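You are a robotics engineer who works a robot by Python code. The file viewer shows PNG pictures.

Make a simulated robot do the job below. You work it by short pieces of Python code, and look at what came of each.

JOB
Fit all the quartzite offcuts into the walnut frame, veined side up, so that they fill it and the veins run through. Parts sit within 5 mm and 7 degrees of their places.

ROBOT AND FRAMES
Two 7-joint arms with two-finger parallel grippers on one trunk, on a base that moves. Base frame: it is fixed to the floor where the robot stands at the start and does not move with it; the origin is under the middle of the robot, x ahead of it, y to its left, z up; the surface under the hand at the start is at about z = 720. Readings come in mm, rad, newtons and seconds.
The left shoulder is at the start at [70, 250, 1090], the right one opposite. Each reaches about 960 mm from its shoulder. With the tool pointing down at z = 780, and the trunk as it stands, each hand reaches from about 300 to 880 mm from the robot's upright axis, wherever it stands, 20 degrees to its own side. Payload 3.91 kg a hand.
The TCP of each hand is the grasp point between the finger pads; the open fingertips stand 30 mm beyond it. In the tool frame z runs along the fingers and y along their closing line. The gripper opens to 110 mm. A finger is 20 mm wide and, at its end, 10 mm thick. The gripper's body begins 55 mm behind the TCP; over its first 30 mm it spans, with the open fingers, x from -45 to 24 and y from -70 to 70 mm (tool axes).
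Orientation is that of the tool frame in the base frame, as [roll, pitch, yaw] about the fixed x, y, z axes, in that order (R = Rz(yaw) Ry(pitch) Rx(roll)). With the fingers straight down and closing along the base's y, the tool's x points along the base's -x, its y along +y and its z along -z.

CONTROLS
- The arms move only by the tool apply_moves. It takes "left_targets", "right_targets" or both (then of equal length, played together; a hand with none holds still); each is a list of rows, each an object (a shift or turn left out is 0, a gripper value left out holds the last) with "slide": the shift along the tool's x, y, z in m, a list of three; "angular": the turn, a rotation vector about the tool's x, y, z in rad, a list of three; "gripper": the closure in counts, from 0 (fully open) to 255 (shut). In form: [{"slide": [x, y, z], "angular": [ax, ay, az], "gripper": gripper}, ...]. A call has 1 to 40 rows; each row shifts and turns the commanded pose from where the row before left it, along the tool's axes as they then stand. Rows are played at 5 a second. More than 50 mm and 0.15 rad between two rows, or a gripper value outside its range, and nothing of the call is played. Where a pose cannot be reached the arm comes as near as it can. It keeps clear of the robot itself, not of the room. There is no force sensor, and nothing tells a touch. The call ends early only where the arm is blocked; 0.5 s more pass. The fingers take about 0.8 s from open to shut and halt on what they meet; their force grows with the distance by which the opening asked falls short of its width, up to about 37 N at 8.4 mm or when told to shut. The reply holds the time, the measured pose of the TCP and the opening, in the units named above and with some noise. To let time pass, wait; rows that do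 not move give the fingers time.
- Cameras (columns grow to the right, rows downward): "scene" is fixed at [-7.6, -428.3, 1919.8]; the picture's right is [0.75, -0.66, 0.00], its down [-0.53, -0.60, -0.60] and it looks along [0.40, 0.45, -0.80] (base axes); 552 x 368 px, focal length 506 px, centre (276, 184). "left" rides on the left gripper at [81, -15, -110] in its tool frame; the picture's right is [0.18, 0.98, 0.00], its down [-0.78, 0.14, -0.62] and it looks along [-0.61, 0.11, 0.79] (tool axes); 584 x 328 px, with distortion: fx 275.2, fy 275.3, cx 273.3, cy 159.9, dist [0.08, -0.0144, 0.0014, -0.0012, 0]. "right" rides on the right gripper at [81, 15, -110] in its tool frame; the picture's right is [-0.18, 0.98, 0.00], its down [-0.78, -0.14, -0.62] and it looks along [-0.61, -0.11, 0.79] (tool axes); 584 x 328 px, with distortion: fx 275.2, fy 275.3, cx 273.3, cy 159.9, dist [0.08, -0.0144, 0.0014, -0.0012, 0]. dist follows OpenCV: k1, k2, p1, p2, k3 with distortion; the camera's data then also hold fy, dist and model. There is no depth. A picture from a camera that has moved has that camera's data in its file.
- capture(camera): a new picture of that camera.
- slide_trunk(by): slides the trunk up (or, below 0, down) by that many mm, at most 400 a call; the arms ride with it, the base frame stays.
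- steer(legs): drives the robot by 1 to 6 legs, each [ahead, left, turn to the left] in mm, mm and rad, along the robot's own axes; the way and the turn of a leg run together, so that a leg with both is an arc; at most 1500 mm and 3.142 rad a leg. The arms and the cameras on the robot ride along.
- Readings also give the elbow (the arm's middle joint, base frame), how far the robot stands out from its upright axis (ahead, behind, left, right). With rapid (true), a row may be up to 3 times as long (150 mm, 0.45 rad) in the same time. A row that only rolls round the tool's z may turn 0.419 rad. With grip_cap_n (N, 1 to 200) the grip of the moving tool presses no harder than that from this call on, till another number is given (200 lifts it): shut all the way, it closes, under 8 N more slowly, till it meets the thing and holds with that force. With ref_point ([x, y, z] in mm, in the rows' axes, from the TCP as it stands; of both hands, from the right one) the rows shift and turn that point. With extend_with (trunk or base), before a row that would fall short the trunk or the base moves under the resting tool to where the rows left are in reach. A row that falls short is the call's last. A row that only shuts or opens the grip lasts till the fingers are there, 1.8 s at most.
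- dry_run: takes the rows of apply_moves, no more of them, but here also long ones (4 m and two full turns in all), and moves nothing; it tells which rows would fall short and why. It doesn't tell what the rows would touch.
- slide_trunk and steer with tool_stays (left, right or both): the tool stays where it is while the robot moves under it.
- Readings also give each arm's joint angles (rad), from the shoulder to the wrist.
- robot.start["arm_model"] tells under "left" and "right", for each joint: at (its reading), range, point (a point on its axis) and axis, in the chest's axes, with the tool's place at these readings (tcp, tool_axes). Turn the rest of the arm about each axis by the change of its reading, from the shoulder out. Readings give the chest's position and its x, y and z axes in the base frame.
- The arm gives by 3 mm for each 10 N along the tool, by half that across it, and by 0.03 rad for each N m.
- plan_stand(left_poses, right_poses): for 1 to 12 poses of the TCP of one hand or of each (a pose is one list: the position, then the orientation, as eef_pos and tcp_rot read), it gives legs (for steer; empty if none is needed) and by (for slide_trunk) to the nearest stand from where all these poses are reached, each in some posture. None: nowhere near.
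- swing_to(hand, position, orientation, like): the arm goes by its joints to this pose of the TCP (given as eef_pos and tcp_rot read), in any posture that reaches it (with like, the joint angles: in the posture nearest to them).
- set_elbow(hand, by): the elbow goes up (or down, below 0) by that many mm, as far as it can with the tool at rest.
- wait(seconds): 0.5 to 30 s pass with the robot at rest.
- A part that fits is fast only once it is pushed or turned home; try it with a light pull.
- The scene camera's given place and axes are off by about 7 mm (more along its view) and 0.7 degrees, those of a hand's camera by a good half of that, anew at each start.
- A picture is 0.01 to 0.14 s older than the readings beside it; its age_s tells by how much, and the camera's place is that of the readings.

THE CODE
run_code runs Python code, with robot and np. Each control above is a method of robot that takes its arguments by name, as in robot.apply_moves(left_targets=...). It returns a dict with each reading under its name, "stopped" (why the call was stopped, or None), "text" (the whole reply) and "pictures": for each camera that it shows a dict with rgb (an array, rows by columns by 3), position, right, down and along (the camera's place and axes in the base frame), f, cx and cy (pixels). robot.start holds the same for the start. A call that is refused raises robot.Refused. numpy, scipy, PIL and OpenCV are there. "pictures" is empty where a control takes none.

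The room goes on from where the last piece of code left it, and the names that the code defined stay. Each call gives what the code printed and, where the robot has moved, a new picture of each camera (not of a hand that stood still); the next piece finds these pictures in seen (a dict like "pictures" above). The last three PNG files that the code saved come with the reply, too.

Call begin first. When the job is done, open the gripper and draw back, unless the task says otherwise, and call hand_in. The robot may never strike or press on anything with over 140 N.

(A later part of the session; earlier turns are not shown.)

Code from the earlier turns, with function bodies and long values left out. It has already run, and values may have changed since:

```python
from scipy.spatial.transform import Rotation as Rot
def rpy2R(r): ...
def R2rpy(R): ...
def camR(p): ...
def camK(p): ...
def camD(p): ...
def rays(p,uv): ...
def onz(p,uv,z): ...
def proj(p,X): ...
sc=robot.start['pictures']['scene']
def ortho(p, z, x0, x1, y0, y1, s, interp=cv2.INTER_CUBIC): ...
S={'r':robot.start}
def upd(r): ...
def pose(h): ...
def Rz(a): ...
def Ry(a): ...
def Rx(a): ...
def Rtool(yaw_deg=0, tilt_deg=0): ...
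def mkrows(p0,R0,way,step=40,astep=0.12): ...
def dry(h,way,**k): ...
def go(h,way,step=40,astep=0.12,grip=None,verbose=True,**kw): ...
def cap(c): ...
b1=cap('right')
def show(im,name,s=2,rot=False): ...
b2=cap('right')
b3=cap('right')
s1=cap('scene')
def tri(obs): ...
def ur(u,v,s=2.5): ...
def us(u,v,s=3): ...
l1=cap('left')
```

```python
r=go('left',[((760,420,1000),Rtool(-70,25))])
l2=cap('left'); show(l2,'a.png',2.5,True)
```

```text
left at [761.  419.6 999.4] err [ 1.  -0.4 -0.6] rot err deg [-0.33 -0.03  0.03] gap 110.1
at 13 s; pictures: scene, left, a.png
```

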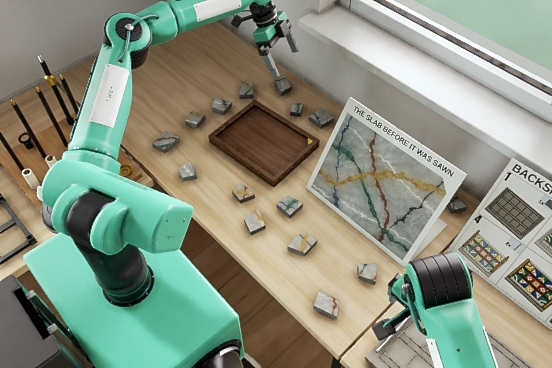

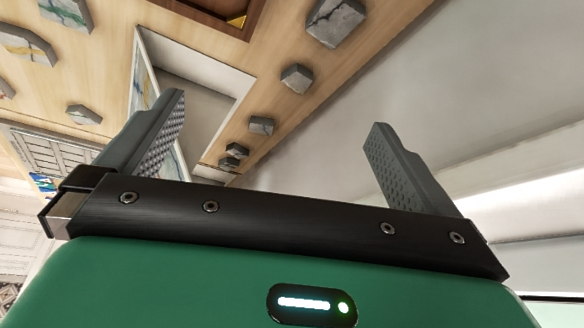

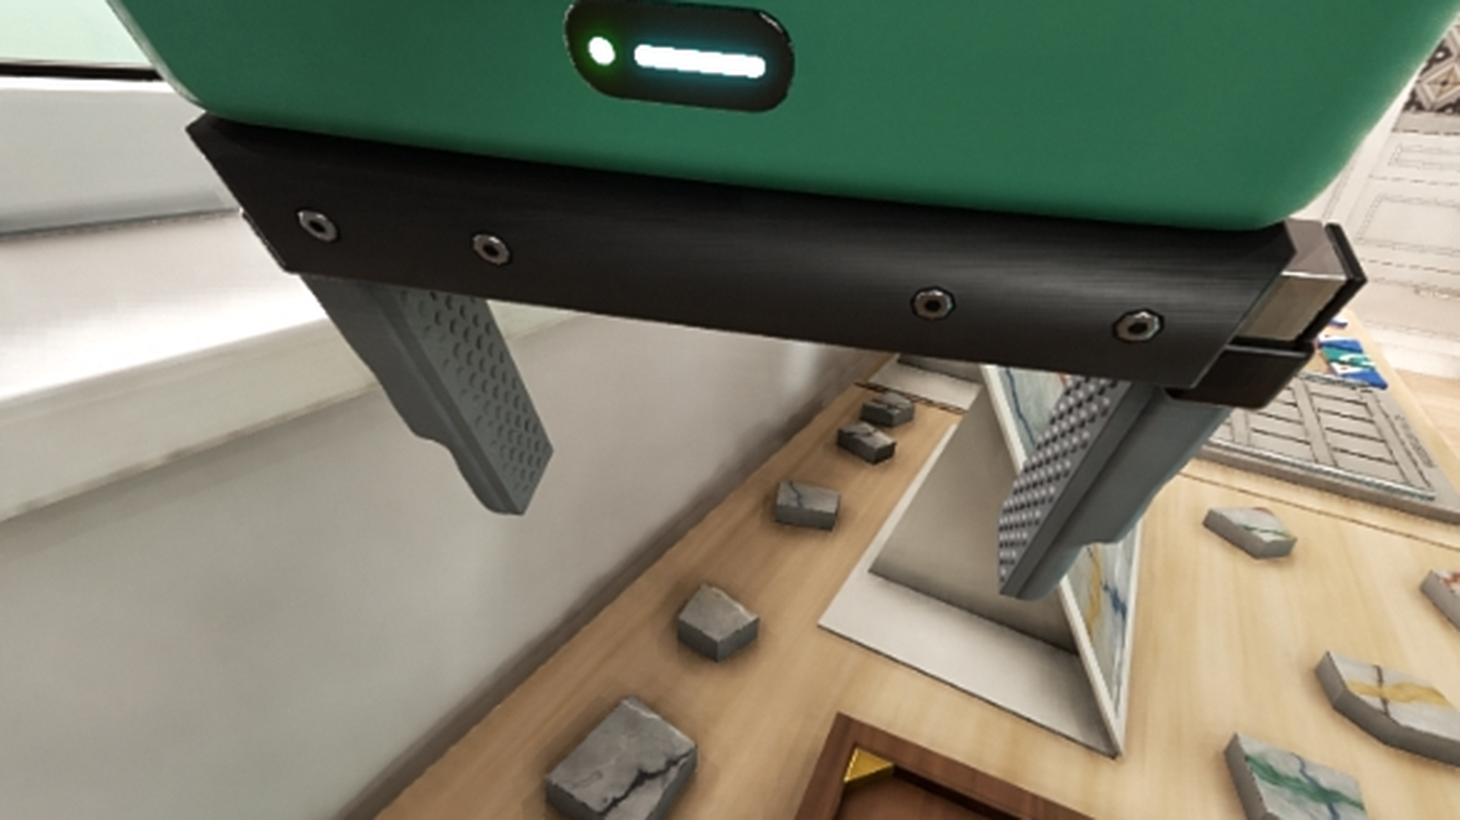

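```python
V=[]   # left views
def view(p,yaw,tilt,via=None,chk=True):
    way=(via or [])+[(p,Rtool(yaw,tilt))]
    if chk:
        t=dry('left',way)
        if 'every row' not in t:
            print('skip',p,yaw,tilt,t); return None
    go('left',way,verbose=False)
    robot.wait(seconds=0.5)
    v=cap('left'); V.append(v); v['id']=len(V)-1
    print(len(V)-1,v['tp'],S['r']['left_joint angles'])
    return v
V+= [l1,l2]
for p,yaw,tilt in [((680,400,960),-60,0),((665,385,940),-30,0),((665,385,940),0,0),((665,385,940),40,0),((665,385,940),80,0),((665,385,940),120,0)]:
    view(p,yaw,tilt)
def sheet(vs,name,cols=2,s=1.3,rot=True):
    ims=[(v['rgb'] if isinstance(v,dict) else v) for v in vs]
    if rot: ims=[i[::-1,::-1] for i in ims]
    while len(ims)%cols: ims.append(np.zeros_like(ims[0]))
    im=np.vstack([np.hstack(ims[i:i+cols]) for i in range(0,len(ims),cols)])
    show(im,name,s)
sheet(V[2:],'a.png')
```

```text
2 [678.2 400.  959.6] [-0.929, 2.466, 0.59, 1.349, 2.201, -1.216, -0.733]
3 [666.  383.7 940.2] [-0.922, 2.47, 0.56, 1.426, 2.197, -1.154, -0.166]
4 [666.1 385.5 940. ] [-0.934, 2.452, 0.597, 1.426, 2.159, -1.176, 0.384]
5 [665.9 387.  940.8] [-0.92, 2.471, 0.557, 1.424, 2.203, -1.162, 1.051]
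6 [662.7 382.3 939.8] [-0.927, 2.456, 0.581, 1.44, 2.173, -1.157, 1.768]
7 [665.9 383.4 940.1] [-0.911, 2.485, 0.531, 1.424, 2.225, -1.14, 2.443]
at 25 s; pictures: scene, left, a.png
```

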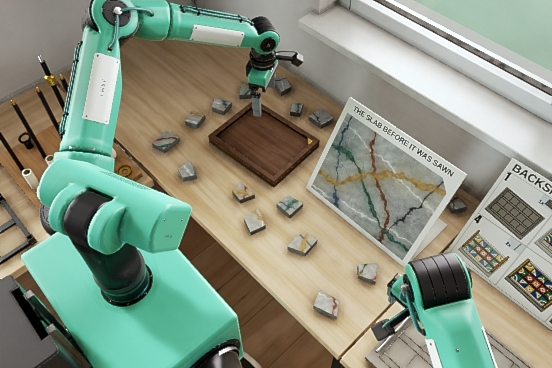

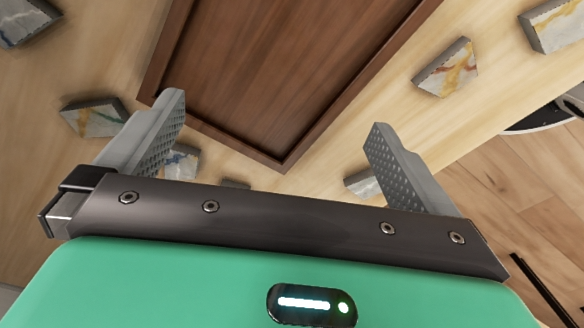

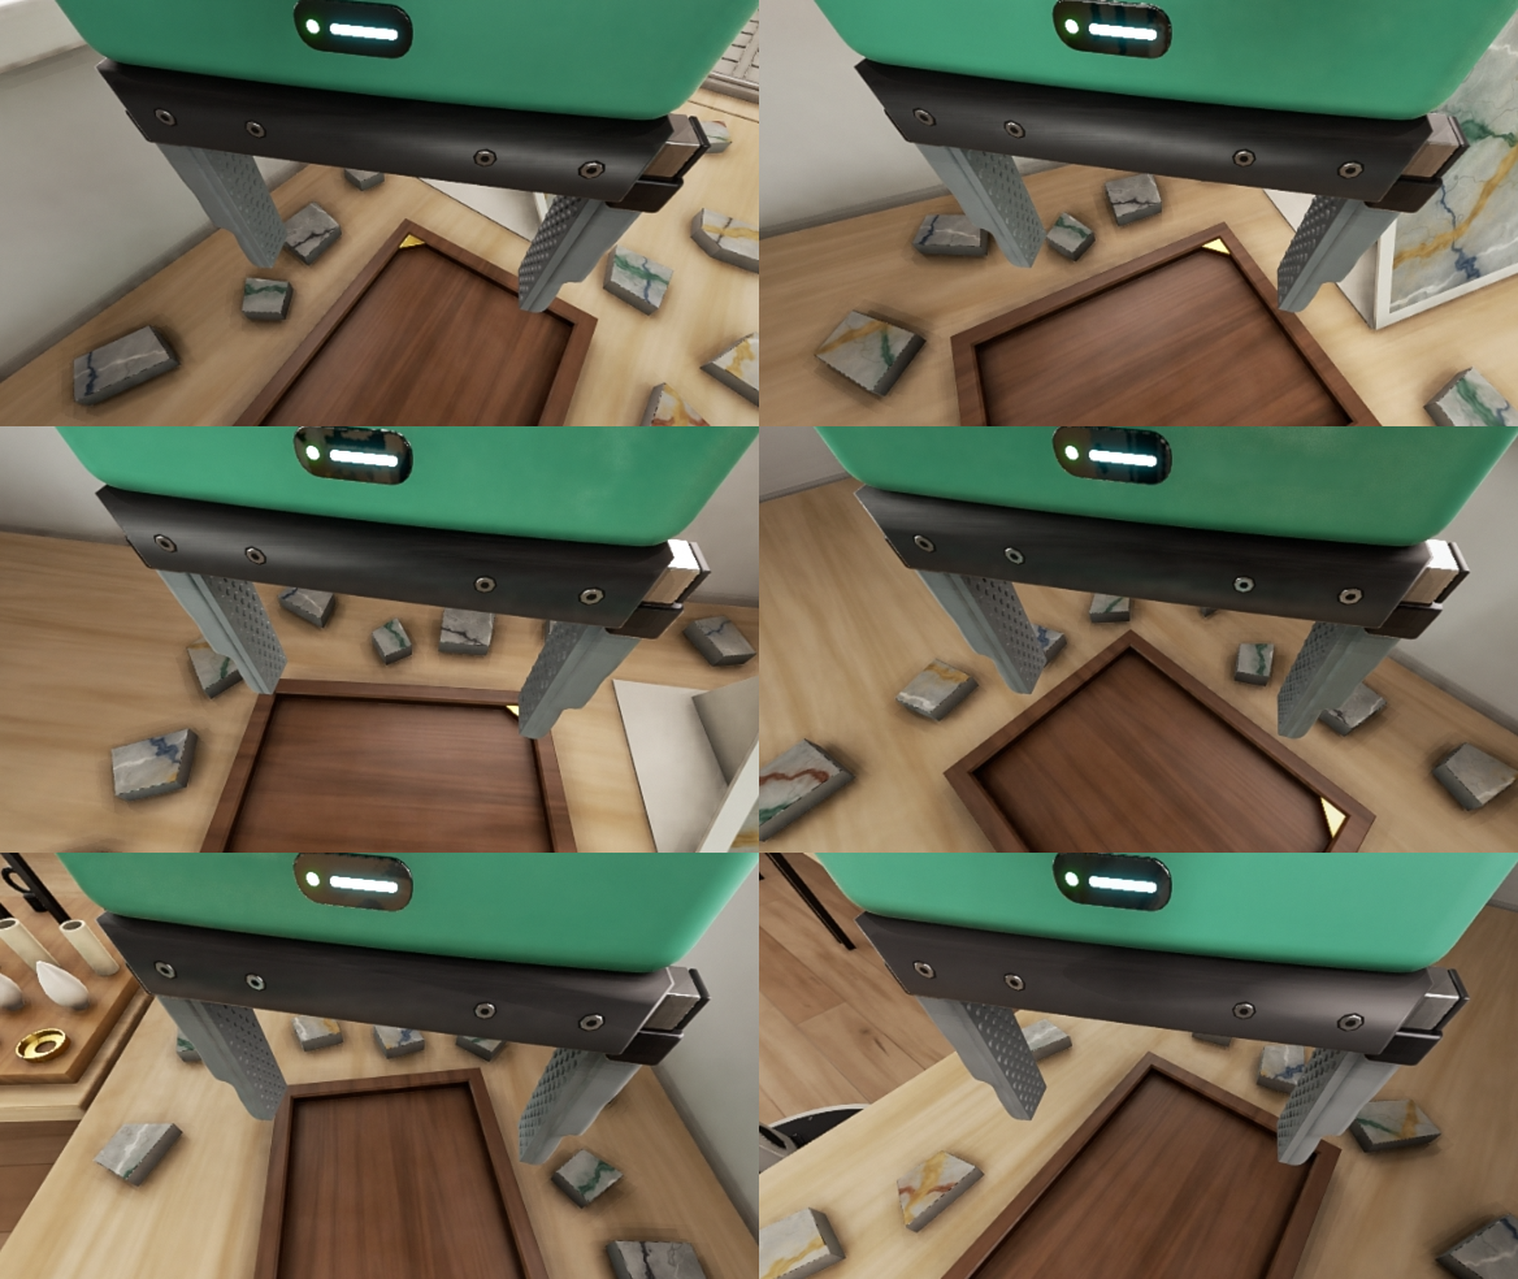

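```python
print(dry('right',[((300,-480,1100),Rtool(-30,0))]))
go('right',[((300,-480,1100),Rtool(-30,0))])
PC={0:(877,533),1:(775,602),2:(835,421),3:(870,339),4:(664,598),5:(562,605),6:(436,589),7:(417,447),8:(491,275),9:(558,152),10:(448,175),11:(500,37),12:(566,-137),13:(427,-126),14:(891,233),15:(903,82),16:(915,-60),17:(918,-165)}
n0=len(V)
view((665,385,860),60,0)
for k,yaw in [(1,30),(4,30),(4,-30),(5,0),(5,60),(6,60),(6,0),(7,0),(7,-60)]:
    v=view((*PC[k],825),yaw,0)
    if v: v['pc']=k
sheet(V[n0:],'a.png',cols=3,s=1)
```

```text
right hand would fall short: row 1 (row 1: joint 6 at its end (1 is at the shoulder); short by 67.0 mm and 0.209 rad; another posture of the arm reaches the last pose; with extend_with the robot looks for a place from which the rows are in reach)
right at [ 336.7 -423.1 1093. ] err [36.7 56.9 -7. ] rot err deg [-0.84 -3.46 11.08] gap 110.1
8 [662.7 386.3 859.4] [-1.1, 2.414, 0.66, 1.435, 2.049, -1.079, 1.473]
skip (775, 602, 825) 30 0 left hand would fall short: row 1 (row 1: joint 1, 2 at its end (1 is at the shoulder); short by 127.0 mm and 0.279 rad; no clear posture reaches the last pose from here; it does with the base 100.0 mm ahead and 0.0 to the left; it does with the tool turned by [0.262, -0.454, 0.0] rad about the base axes; with extend_with the robot looks for a place from which the rows are in reach)
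9 [666.  598.5 827.4] [-1.152, 2.356, 0.358, 1.03, 2.396, -1.042, 0.339]
10 [662.9 597.2 822.2] [-1.155, 2.358, 0.356, 1.03, 2.396, -1.042, -0.7]
11 [561.7 602.4 825.2] [-0.826, 2.269, 0.028, 1.436, 2.344, -0.85, -0.106]
12 [563.  607.7 824. ] [-0.84, 2.264, 0.04, 1.415, 2.351, -0.864, 0.923]
13 [437.5 589.5 823.7] [-0.452, 2.218, -0.349, 1.824, 2.176, -0.689, 1.045]
14 [435.1 589.1 826.7] [-0.34, 2.063, -0.298, 1.831, 1.96, -0.852, 0.115]
15 [414.3 446.2 826.2] [-0.49, 2.258, -0.143, 2.15, 1.826, -0.679, 0.585]
16 [418.5 447.9 824.6] [-0.489, 2.14, -0.073, 2.14, 1.733, -0.803, -0.415]
at 48 s; pictures: scene, right, left, a.png
```

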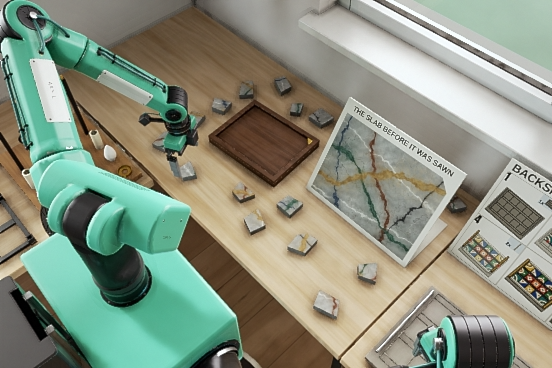

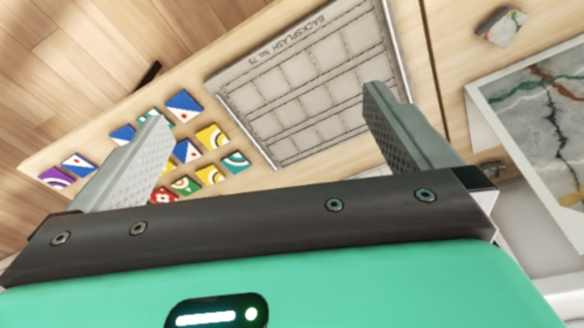

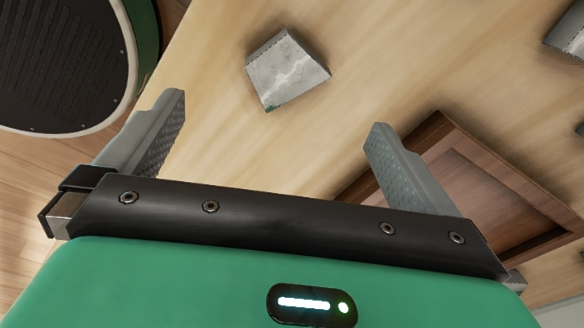

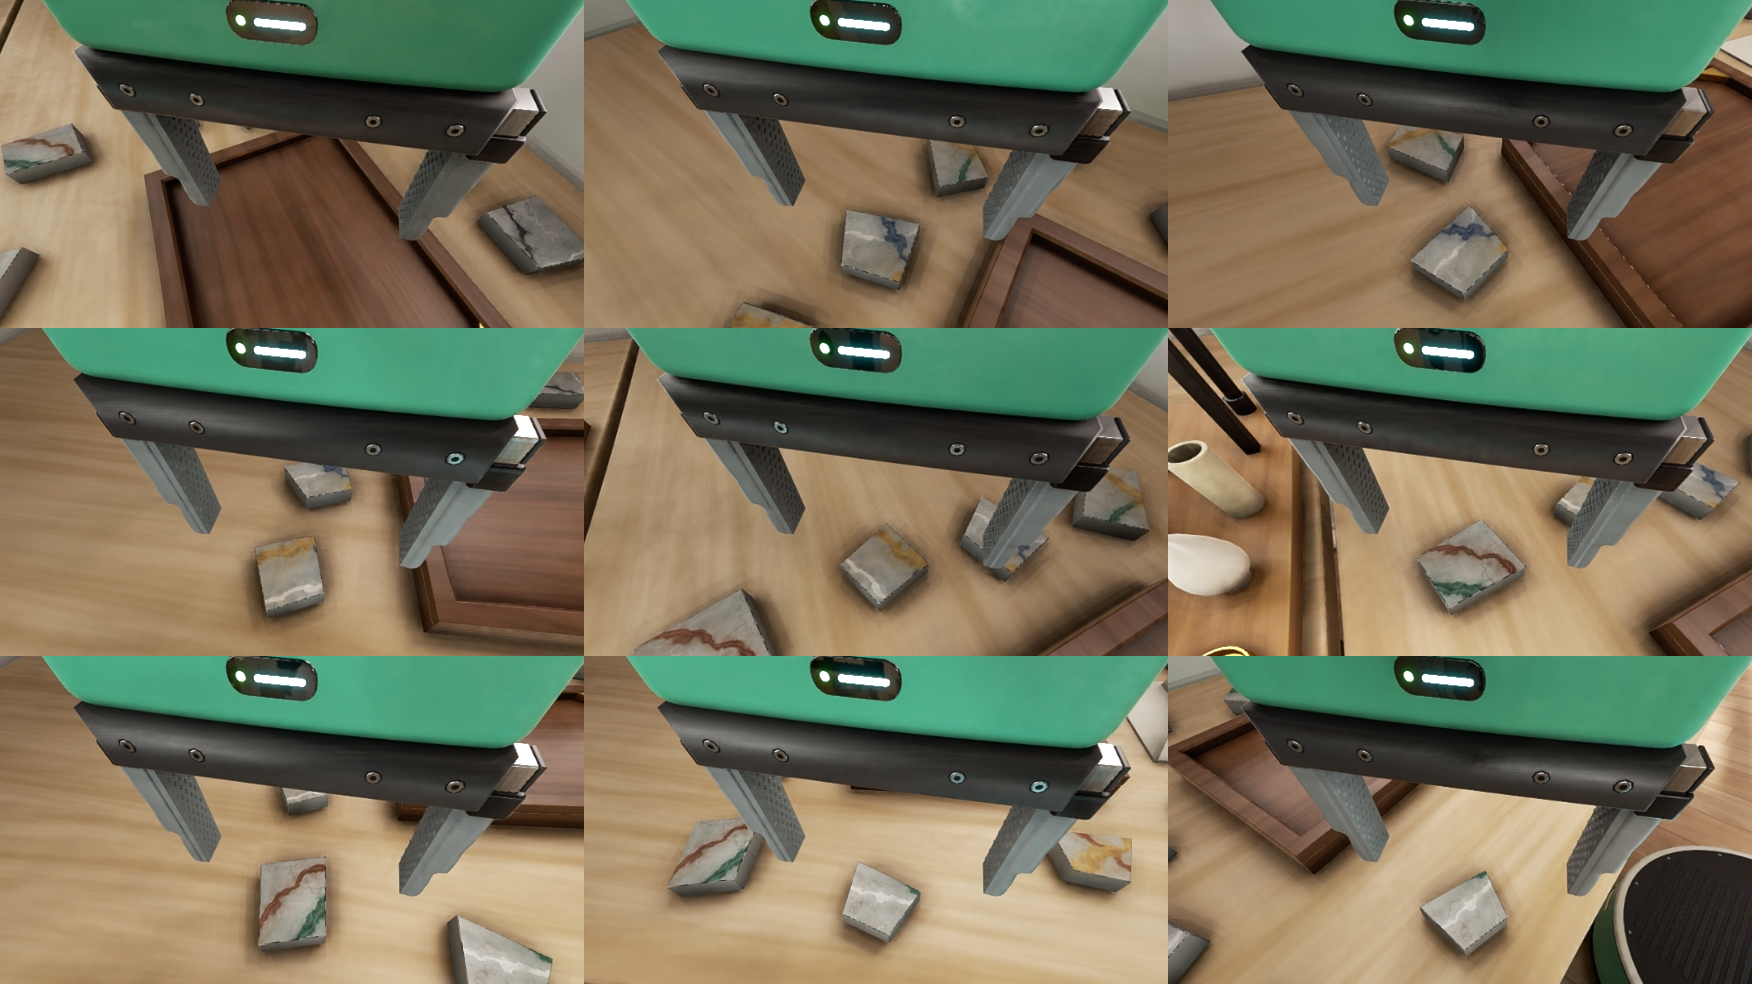

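```python
n0=len(V)
for k,yaw in [(8,-60),(8,0),(10,0),(10,-60),(9,-60),(9,0),(11,-10),(11,-70),(13,-70),(13,-10),(12,-10),(12,-60)]:
    v=view((*PC[k],825),yaw,0)
    if v: v['pc']=k
sheet(V[n0:],'a.png',cols=3,s=1)
```

```text
17 [489.8 275.6 823.7] [-0.932, 2.429, 0.501, 2.084, 1.752, -0.829, -0.005]
18 [491.5 274.6 825.6] [-0.935, 2.426, 0.517, 2.077, 1.759, -0.852, 1.037]
19 [448.  173.2 823.6] [-1.059, 2.564, 0.724, 2.189, 1.644, -0.888, 1.4]
20 [448.5 177.3 829. ] [-1.072, 2.532, 0.757, 2.187, 1.646, -0.935, 0.339]
skip (558, 152, 825) -60 0 left hand would fall short: row 1 (row 1: joint 1, 2 at its end (1 is at the shoulder); short by 51.0 mm and 0.0 rad; another posture of the arm reaches the last pose; with extend_with the robot looks for a place from which the rows are in reach)
skip (558, 152, 825) 0 0 left hand would fall short: row 1 (row 1: joint 1, 2 at its end (1 is at the shoulder); short by 54.0 mm and 0.506 rad; another posture of the arm reaches the last pose; with extend_with the robot looks for a place from which the rows are in reach)
skip (500, 37, 825) -10 0 left hand would fall short: row 1 (row 1: joint 1, 2 at its end (1 is at the shoulder); short by 120.0 mm and 0.698 rad; another posture of the arm reaches the last pose; with extend_with the robot looks for a place from which the rows are in reach)
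skip (500, 37, 825) -70 0 left hand would fall short: row 1 (row 1: joint 1, 2 at its end (1 is at the shoulder); short by 120.0 mm and 0.14 rad; another posture of the arm reaches the last pose; with extend_with the robot looks for a place from which the rows are in reach)
skip (427, -126, 825) -70 0 left hand would fall short: row 1 (row 1: joint 1, 2 at its end (1 is at the shoulder); short by 273.0 mm and 0.157 rad; another posture of the arm reaches the last pose; with extend_with the robot looks for a place from which the rows are in reach)
skip (427, -126, 825) -10 0 left hand would fall short: row 1 (row 1: joint 1, 2 at its end (1 is at the shoulder); short by 273.0 mm and 0.785 rad; another posture of the arm reaches the last pose; with extend_with the robot looks for a place from which the rows are in reach)
skip (566, -137, 825) -10 0 left hand would fall short: row 1 (row 1: joint 1, 2 at its end (1 is at the shoulder); short by 306.0 mm and 0.803 rad; another posture of the arm reaches the last pose; with extend_with the robot looks for a place from which the rows are in reach)
skip (566, -137, 825) -60 0 left hand would fall short: row 1 (row 1: joint 1, 2 at its end (1 is at the shoulder); short by 306.0 mm and 0.0 rad; another posture of the arm reaches the last pose; with extend_with the robot looks for a place from which the rows are in reach)
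at 58 s; pictures: scene, left, a.png
```

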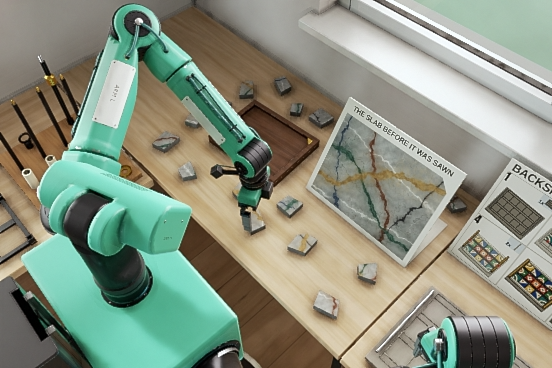

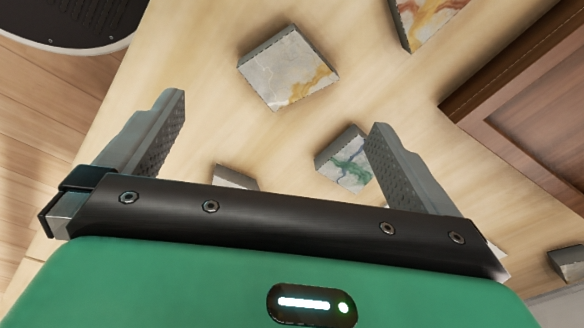

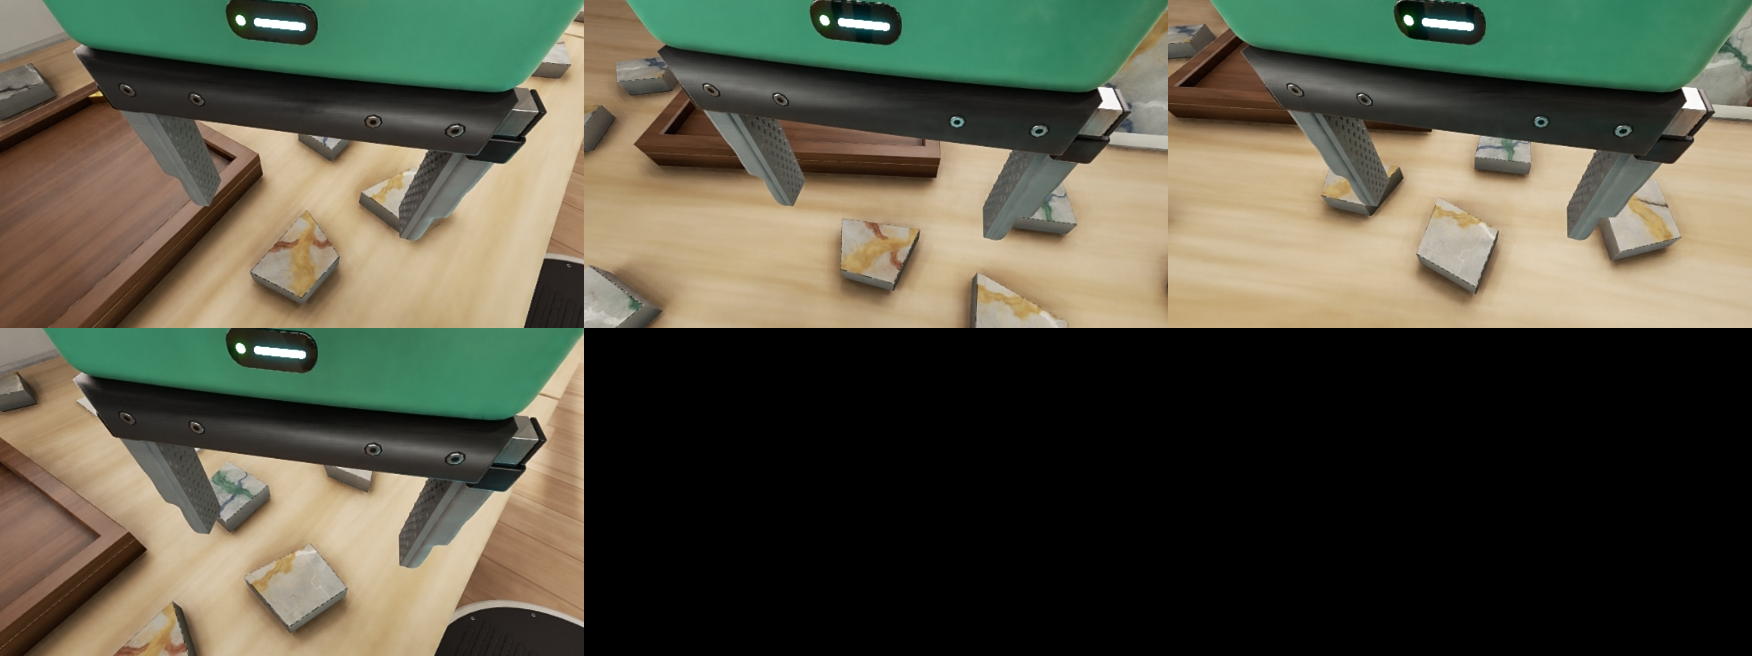

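```python
from scipy.optimize import least_squares
AM=robot.start['arm_model']
def chest():
    r=S['r']; A=np.array(r['chest axes'],float).T
    U,_,Vt=np.linalg.svd(A); return np.array(r['chest position'],float),U@Vt
def fk(h,q,ch=None):
    m=AM[h]; c,A=ch or chest()
    R=np.eye(3);t=np.zeros(3);pts=[];axs=[]
    for i in range(7):
        p=np.array(m['point'][i]);a=np.array(m['axis'][i]);a=a/np.linalg.norm(a)
        pts.append(R@p+t);axs.append(R@a)
        Ri=Rot.from_rotvec(a*(q[i]-m['at'][i])).as_matrix()
        t=t+R@(p-Ri@p);R=R@Ri
    T=np.array(m['tool_axes']).T;U,_,Vt=np.linalg.svd(T);T=U@Vt
    return A@(R@np.array(m['tcp'])+t)+c,A@R@T,np.array(pts)@A.T+c,np.array(axs)@A.T
for h in ('left','right'):
    p,R,pts,axs=fk(h,S['r'][h+'_joint angles']);print(p,pose(h)[0],np.degrees(Rot.from_matrix(R@pose(h)[1].T).as_rotvec()),pts[3],S['r'][h+'_elbow'])
def ik(h,p,R,q0,ch=None,w=0.02,qref=None):
    lo,hi=np.array(AM[h]['range']).T
    qref=np.array(q0 if qref is None else qref)
    def f(q):
        P,Q,_,_=fk(h,q,ch)
        return np.r_[(P-p),200*Rot.from_matrix(Q@R.T).as_rotvec(),w*(q-qref)*10]
    s=least_squares(f,np.clip(q0,lo+.02,hi-.02),bounds=(lo+.01,hi-.01))
    return s.x,np.linalg.norm(s.fun[:6])
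qB=[1.9,0.7,-1.8,1.8,-1.3,1.3,0]
for p in [(500,250,950),(665,385,800),(558,152,825),(427,-126,825),(566,-137,825),(664,598,800),(436,589,800)]:
    for q0 in ([1.9,0.7,1.3,1.8,1.3,1.3,0],[1.9,0.7,1.3,1.8,1.3,-1.3,0],[1.9,0.7,-1.3,1.8,1.3,-1.3,0],[1.9,0.7,-1.3,1.8,-1.3,1.3,0]):
        q,e=ik('left',np.array(p),Rtool(0,0),q0)
        if e<1: print(p,q.round(2),round(e,2),fk('left',q)[2][3].round())
```

```text
[446.80292773 176.06686157 830.05445537] [448.5 177.3 829. ] [ 0.06793569 -0.08591433  0.12534772] [ 371.66395455  464.6720738  1239.2272555 ] [370.3, 466.7, 1239.5]
[ 332.70833101 -424.00965102 1094.15765122] [ 337.4 -423.5 1093.3] [ 0.03246547 -0.16800474  0.15469959] [  92.09159664 -652.29959526 1103.87124338] [91.6, -649.1, 1104.5]
(500, 250, 950) [ 1.7   0.98 -1.58  2.06  1.68 -1.62  1.08] 0.0 [ 309.  567. 1121.]
(500, 250, 950) [ 1.69  0.98 -1.57  2.06 -1.47  1.62 -2.06] 0.0 [ 309.  567. 1119.]
(665, 385, 800) [ 1.65 -0.39  1.96  1.38  1.43  1.23  2.19] 0.0 [ 446.  112. 1111.]
(665, 385, 800) [ 1.16 -0.39  1.18  1.38  1.99  1.71  2.26] 0.0 [418. 112. 947.]
(665, 385, 800) [ 1.4   0.88 -1.56  1.38  1.49 -1.43  0.5 ] 0.0 [ 335.  544. 1045.]
(665, 385, 800) [ 1.5   0.88 -1.73  1.38 -1.57  1.36 -2.64] 0.0 [ 339.  543. 1069.]
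(558, 152, 825) [ 1.45  0.67 -1.61  1.83  1.45 -1.48  1.16] 0.0 [ 392.  482. 1050.]
(558, 152, 825) [ 1.58  0.66 -1.78  1.83 -1.61  1.37 -1.97] 0.0 [ 398.  477. 1091.]
(427, -126, 825) [ 1.42  0.04 -1.63  1.76  1.41 -1.54  1.73] 0.0 [ 466.  242. 1031.]
(427, -126, 825) [ 1.6   0.01 -1.79  1.76 -1.59  1.35 -1.4 ] 0.0 [ 470.  233. 1097.]
(566, -137, 825) [ 1.42 -0.02 -1.57  1.32  1.42 -1.54  1.35] 0.0 [ 465.  219. 1031.]
(566, -137, 825) [ 1.55 -0.03 -1.75  1.32 -1.55  1.39 -1.79] 0.0 [ 469.  215. 1079.]
(664, 598, 800) [1.51 0.06 1.77 0.99 1.52 1.37 2.09] 0.0 [ 467.  293. 1061.]
(664, 598, 800) [1.68 0.13 2.13 0.99 1.14 1.18 2.14] 0.0 [ 463.  318. 1124.]
(664, 598, 800) [ 1.36  1.   -1.49  0.99  1.53 -1.43 -0.01] 0.0 [ 298.  573. 1044.]
(436, 589, 800) [ 1.66 -0.06  1.93  1.8   1.56  1.21  1.42] 0.0 [ 469.  244. 1120.]
(436, 589, 800) [2.06 0.19 2.32 1.8  1.1  0.72 1.56] 0.0 [ 420.  338. 1262.]
(436, 589, 800) [ 1.47  1.59 -1.74  1.8   1.51 -1.31  0.22] 0.0 [  83.  648. 1087.]
(436, 589, 800) [ 1.46  1.59 -1.73  1.8  -1.63  1.31 -2.92] 0.0 [  83.  648. 1087.]
at 58 s; pictures: none, as the robot has not moved
```

```python
for z in (550,650,720):
    b=onz(s1,[us(200,435),us(262,402),us(212,372)],z); print(z,b.round())
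    for bb,t in zip(b,[us(112,265),us(195,240),us(160,250)]):
        d=rays(s1,[t])[0];o=s1['position'];k=np.linalg.norm(bb[:2]-o[:2])/np.linalg.norm(d[:2]);print('   top',(o+k*d).round())
go('left',[((448,177,950),Rtool(-30,0)),((430,400,1050),Rtool(0,0))])
print(S['r']['left_joint angles'],S['r']['left_elbow'])
q,e=ik('left',np.array((430,400,1050)),Rtool(0,0),[1.9,1.1,-1.8,2.06,1.68,-1.62,1.08]);print(q,e,fk('left',q)[2][3])
```

```text
550 [[ 225.  966.  550.]
 [ 307.  965.  550.]
 [ 285. 1051.  550.]]
   top [223. 967. 822.]
   top [311. 964. 806.]
   top [ 291. 1050.  747.]
650 [[208. 865. 650.]
 [284. 863. 650.]
 [264. 943. 650.]]
   top [206. 865. 902.]
   top [288. 862. 888.]
   top [269. 942. 832.]
720 [[196. 793. 720.]
 [268. 792. 720.]
 [249. 867. 720.]]
   top [194. 794. 958.]
   top [272. 791. 945.]
   top [254. 866. 892.]
left at [ 428.9  400.8 1049.9] err [-1.1  0.8 -0.1] rot err deg [-0.15 -0.34 -0.21] gap 110.1
[-0.351, 1.89, 0.621, 2.114, 1.957, -1.616, 0.702] [129.8, 626.8, 1213.2]
[ 2.05551496  1.35733657 -1.67548841  2.09560408  1.8523157  -1.83615359
  0.77109708] 9.899468940344375e-05 [ 161.65755589  634.058484   1137.5326657 ]
at 61 s; pictures: scene, left
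```

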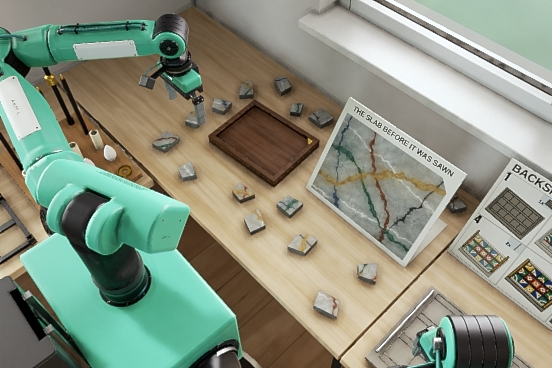

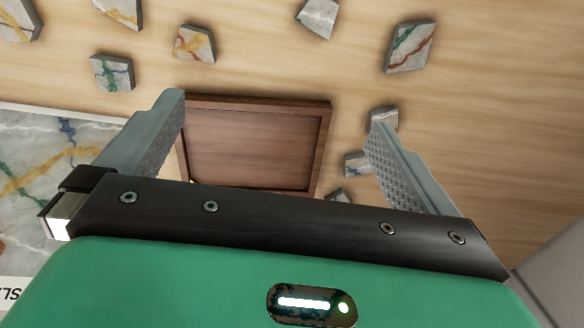

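```python
r=upd(robot.swing_to(hand='left',position=[430,400,1050],orientation=[float(v) for v in R2rpy(Rtool(0,0))],like=[float(v) for v in q]))
print(r['text'])
```

```text
time: 66.9
left_eef_pos: [430.0, 399.9, 1049.3]
left_tcp_rot: [-3.134, -0.002, -3.14]
left_finger_gap: 110.1
left_joint angles: [1.972, 1.365, -1.576, 2.108, 1.85, -1.854, 0.789]
left_elbow: [164.1, 636.6, 1128.5]
right_eef_pos: [336.9, -421.5, 1093.2]
right_tcp_rot: [3.13, 0.061, 2.811]
right_finger_gap: 110.1
right_joint angles: [1.927, 1.555, -1.272, 2.279, -1.162, 2.012, -1.998]
right_elbow: [88.7, -652.0, 1106.3]
trunk travel left (down, up): [-525.0, 415.0]
robot x, y, heading: [2.3, -1.8, -0.003]
stands out: [485.0, 290.0, 711.0, 723.0]
chest position: [2.1, 0.0, 1091.3]
chest axes: [[1.0, 0.0, -0.0022], [0.0, 1.0, 0.0], [0.0022, 0.0, 1.0]]
at 67 s; pictures: scene
```

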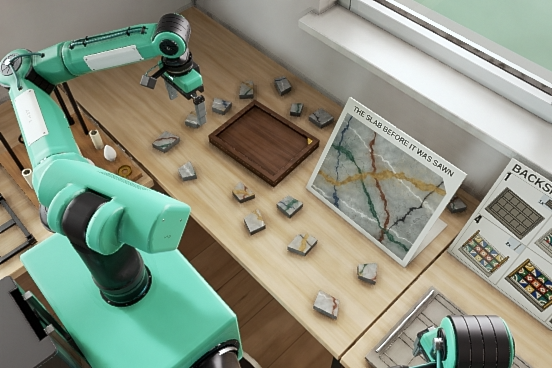

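```python
n1=len(V)
go('left',[((520,200,930),Rtool(0,0))])
for k,yaw in [(9,-60),(9,0),(11,-10),(11,-70),(13,-70),(13,-10),(12,-10),(12,-60)]:
    v=view((*PC[k],825),yaw,0)
    if v: v['pc']=k; print(S['r']['left_elbow'])
sheet(V[n1:],'a.png',cols=3,s=1)
```

```text
left at [521.  201.2 930.5] err [1.  1.2 0.5] rot err deg [ 0.09 -0.17  0.09] gap 110.1
21 [557.7 151.5 821.3] [1.576, 0.66, -1.772, 1.833, 1.524, -1.386, 0.126]
[398.9, 480.1, 1086.2]
22 [555.9 152.8 828.2] [1.562, 0.668, -1.744, 1.841, 1.51, -1.4, 1.183]
[395.6, 482.0, 1086.7]
23 [501.3  38.3 825.5] [1.546, 0.431, -1.744, 1.89, 1.491, -1.403, 1.288]
[438.8, 399.7, 1081.1]
24 [500.5  36.  822.7] [1.571, 0.424, -1.777, 1.894, 1.503, -1.374, 0.251]
[445.7, 397.1, 1089.3]
25 [ 425.2 -126.1  825.3] [1.536, 0.021, -1.74, 1.768, 1.496, -1.412, 0.534]
[469.0, 238.8, 1078.1]
26 [ 427.1 -125.8  824.8] [1.508, 0.026, -1.717, 1.759, 1.48, -1.436, 1.576]
[471.5, 242.7, 1069.1]
27 [ 567.7 -136.   826.2] [1.491, -0.023, -1.677, 1.326, 1.518, -1.445, 1.176]
[468.7, 221.9, 1065.3]
28 [ 565.1 -138.1  823.5] [1.497, -0.028, -1.688, 1.333, 1.522, -1.44, 0.323]
[467.9, 218.8, 1066.3]
at 88 s; pictures: scene, left, a.png
```

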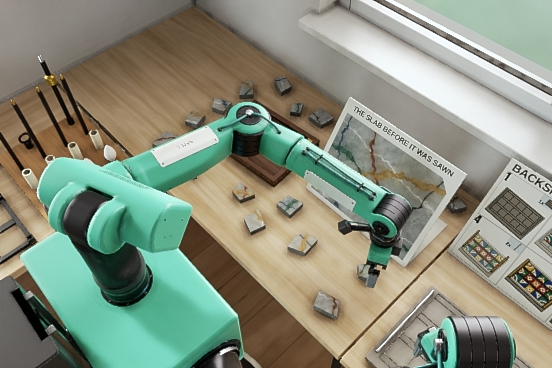

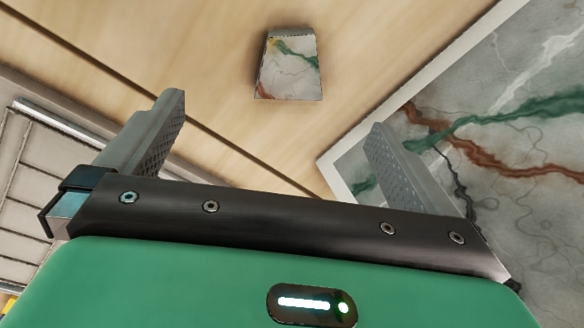

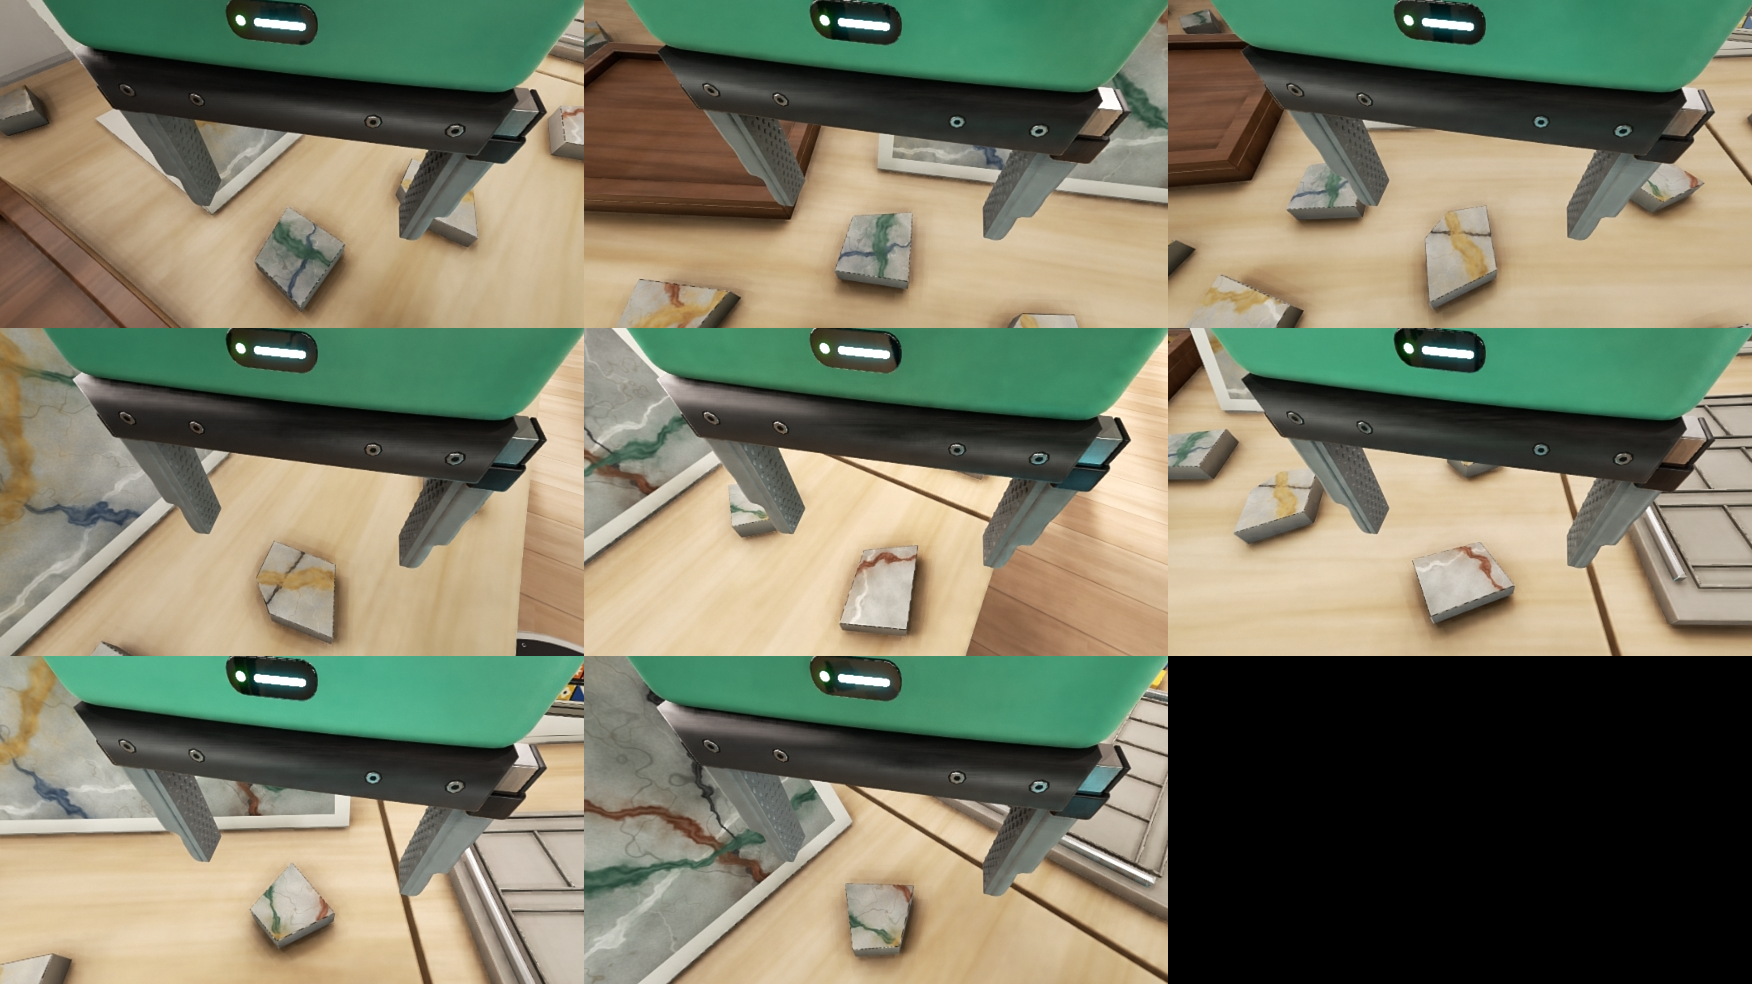

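```python
n1=len(V)
go('left',[((500,-80,950),Rtool(0,20))])
def lookat(X,dist,yaw,tilt):
    R=Rtool(yaw,tilt); d=np.array([-81,15,200.]);d/=np.linalg.norm(d)
    cam=np.array(X)-R@d*dist
    return cam-R@np.array([81,-15,-110.])
for X,dist,tilt in [((692,-80,785),280,25),((750,-80,890),280,36),((745,0,890),280,36),((742,80,890),280,36),((684,80,785),280,25),((688,0,785),280,25),((715,0,835),400,30)]:
    p=lookat(X,dist,0,tilt); v=view(p,0,tilt)
    if v: v['pc']='board'
sheet(V[n1:],'a.png',cols=3,s=1)
```

```text
left at [500.9 -81.5 949.8] err [ 0.9 -1.5 -0.2] rot err deg [ 0.03 -0.11  0.05] gap 110.1
29 [606.  -84.6 910.6] [1.651, 0.126, -1.698, 1.607, 1.213, -1.424, 1.532]
30 [643.1 -83.  996.7] [1.775, 0.133, -1.655, 1.59, 1.141, -1.442, 1.506]
31 [636.5  -2.8 996.7] [1.78, 0.328, -1.663, 1.768, 1.124, -1.436, 1.489]
32 [636.2  71.7 995.4] [1.789, 0.515, -1.677, 1.878, 1.127, -1.393, 1.422]
33 [601.   75.1 909.4] [1.684, 0.524, -1.717, 1.902, 1.201, -1.377, 1.436]
34 [603.7  -1.6 913. ] [1.663, 0.333, -1.7, 1.789, 1.185, -1.412, 1.513]
35 [ 524.2  -13.1 1024.1] [1.85, 0.33, -1.574, 1.993, 1.326, -1.583, 1.665]
at 103 s; pictures: scene, left, a.png
```

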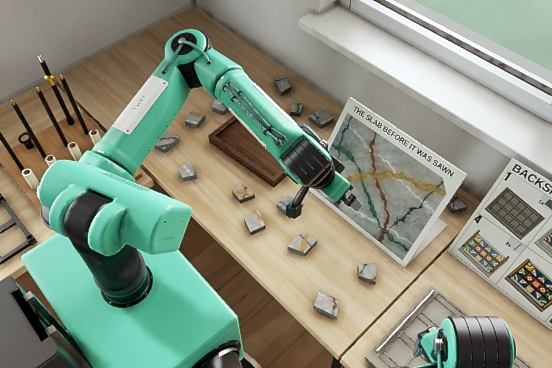

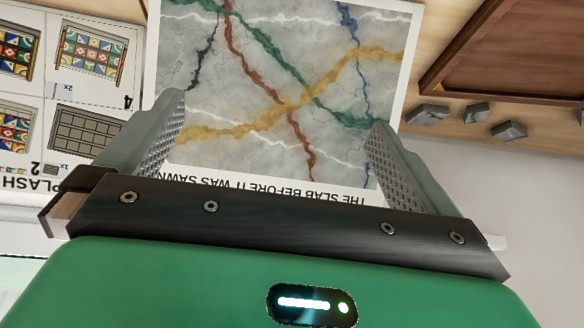

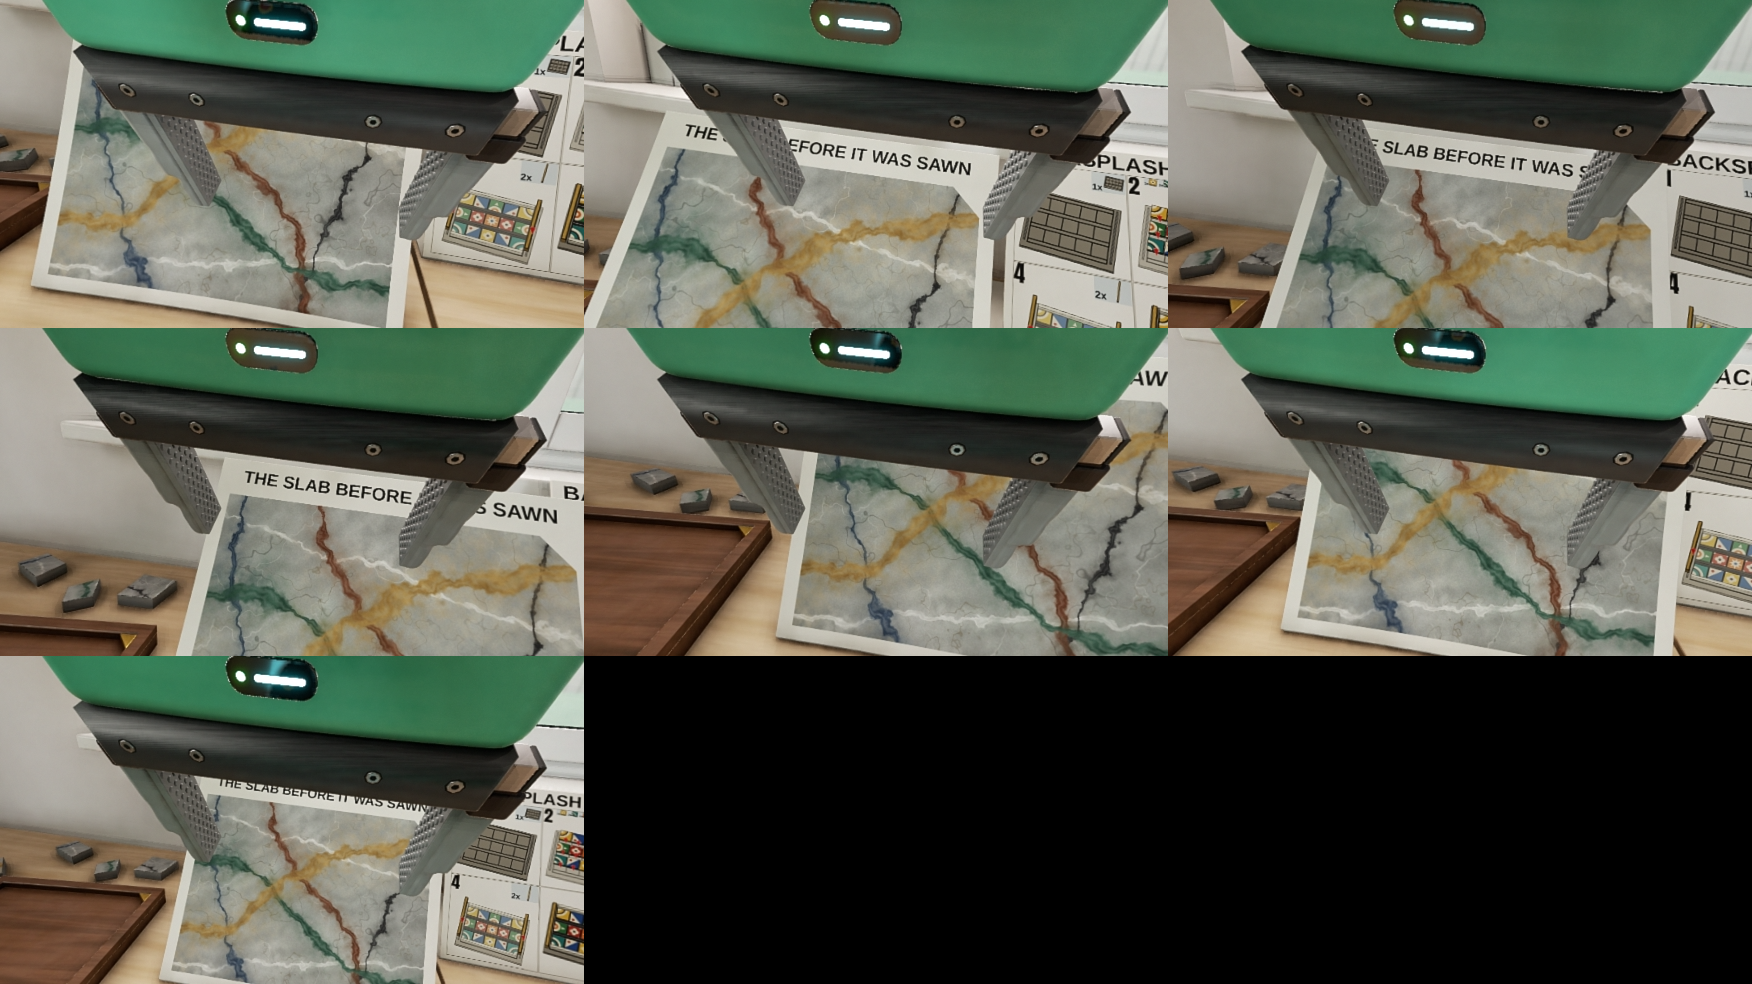

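```python
n1=len(V)
go('left',[((520,200,1020),Rtool(0,15)),((600,400,950),Rtool(0,10))])
for k,yaw,tilt,dist in [(3,-10,18,220),(2,0,15,210),(2,40,10,210),(0,10,25,220),(0,40,25,220),(1,40,15,210),(1,0,15,210)]:
    p=lookat((*PC[k],738),dist,yaw,tilt); v=view(p,yaw,tilt)
    if v: v['pc']=k
sheet(V[n1:],'a.png',cols=3,s=1)
```

```text
left at [603.3 400.2 952.1] err [3.3 0.2 2.1] rot err deg [ 0.15 -0.08 -0.29] gap 110.1
36 [837.9 342.6 825.8] [1.48, 0.545, -1.632, 0.841, 1.539, -1.127, 0.138]
37 [816.  422.  818.3] [1.463, 0.644, -1.609, 0.836, 1.524, -1.18, 0.213]
38 [826.8 413.6 821.7] [1.485, 0.489, -1.651, 0.618, 1.492, -1.319, 0.855]
39 [837.7 526.9 823.2] [1.449, 0.693, -1.604, 0.682, 1.517, -0.991, 0.187]
40 [845.9 507.9 822.1] [1.473, 0.572, -1.677, 0.614, 1.33, -1.103, 0.843]
41 [759.3 589.9 818.3] [1.457, 0.836, -1.627, 0.824, 1.443, -1.208, 0.719]
42 [754.1 600.7 820.6] [1.452, 0.876, -1.592, 0.78, 1.623, -1.173, -0.103]
at 120 s; pictures: scene, left, a.png
```

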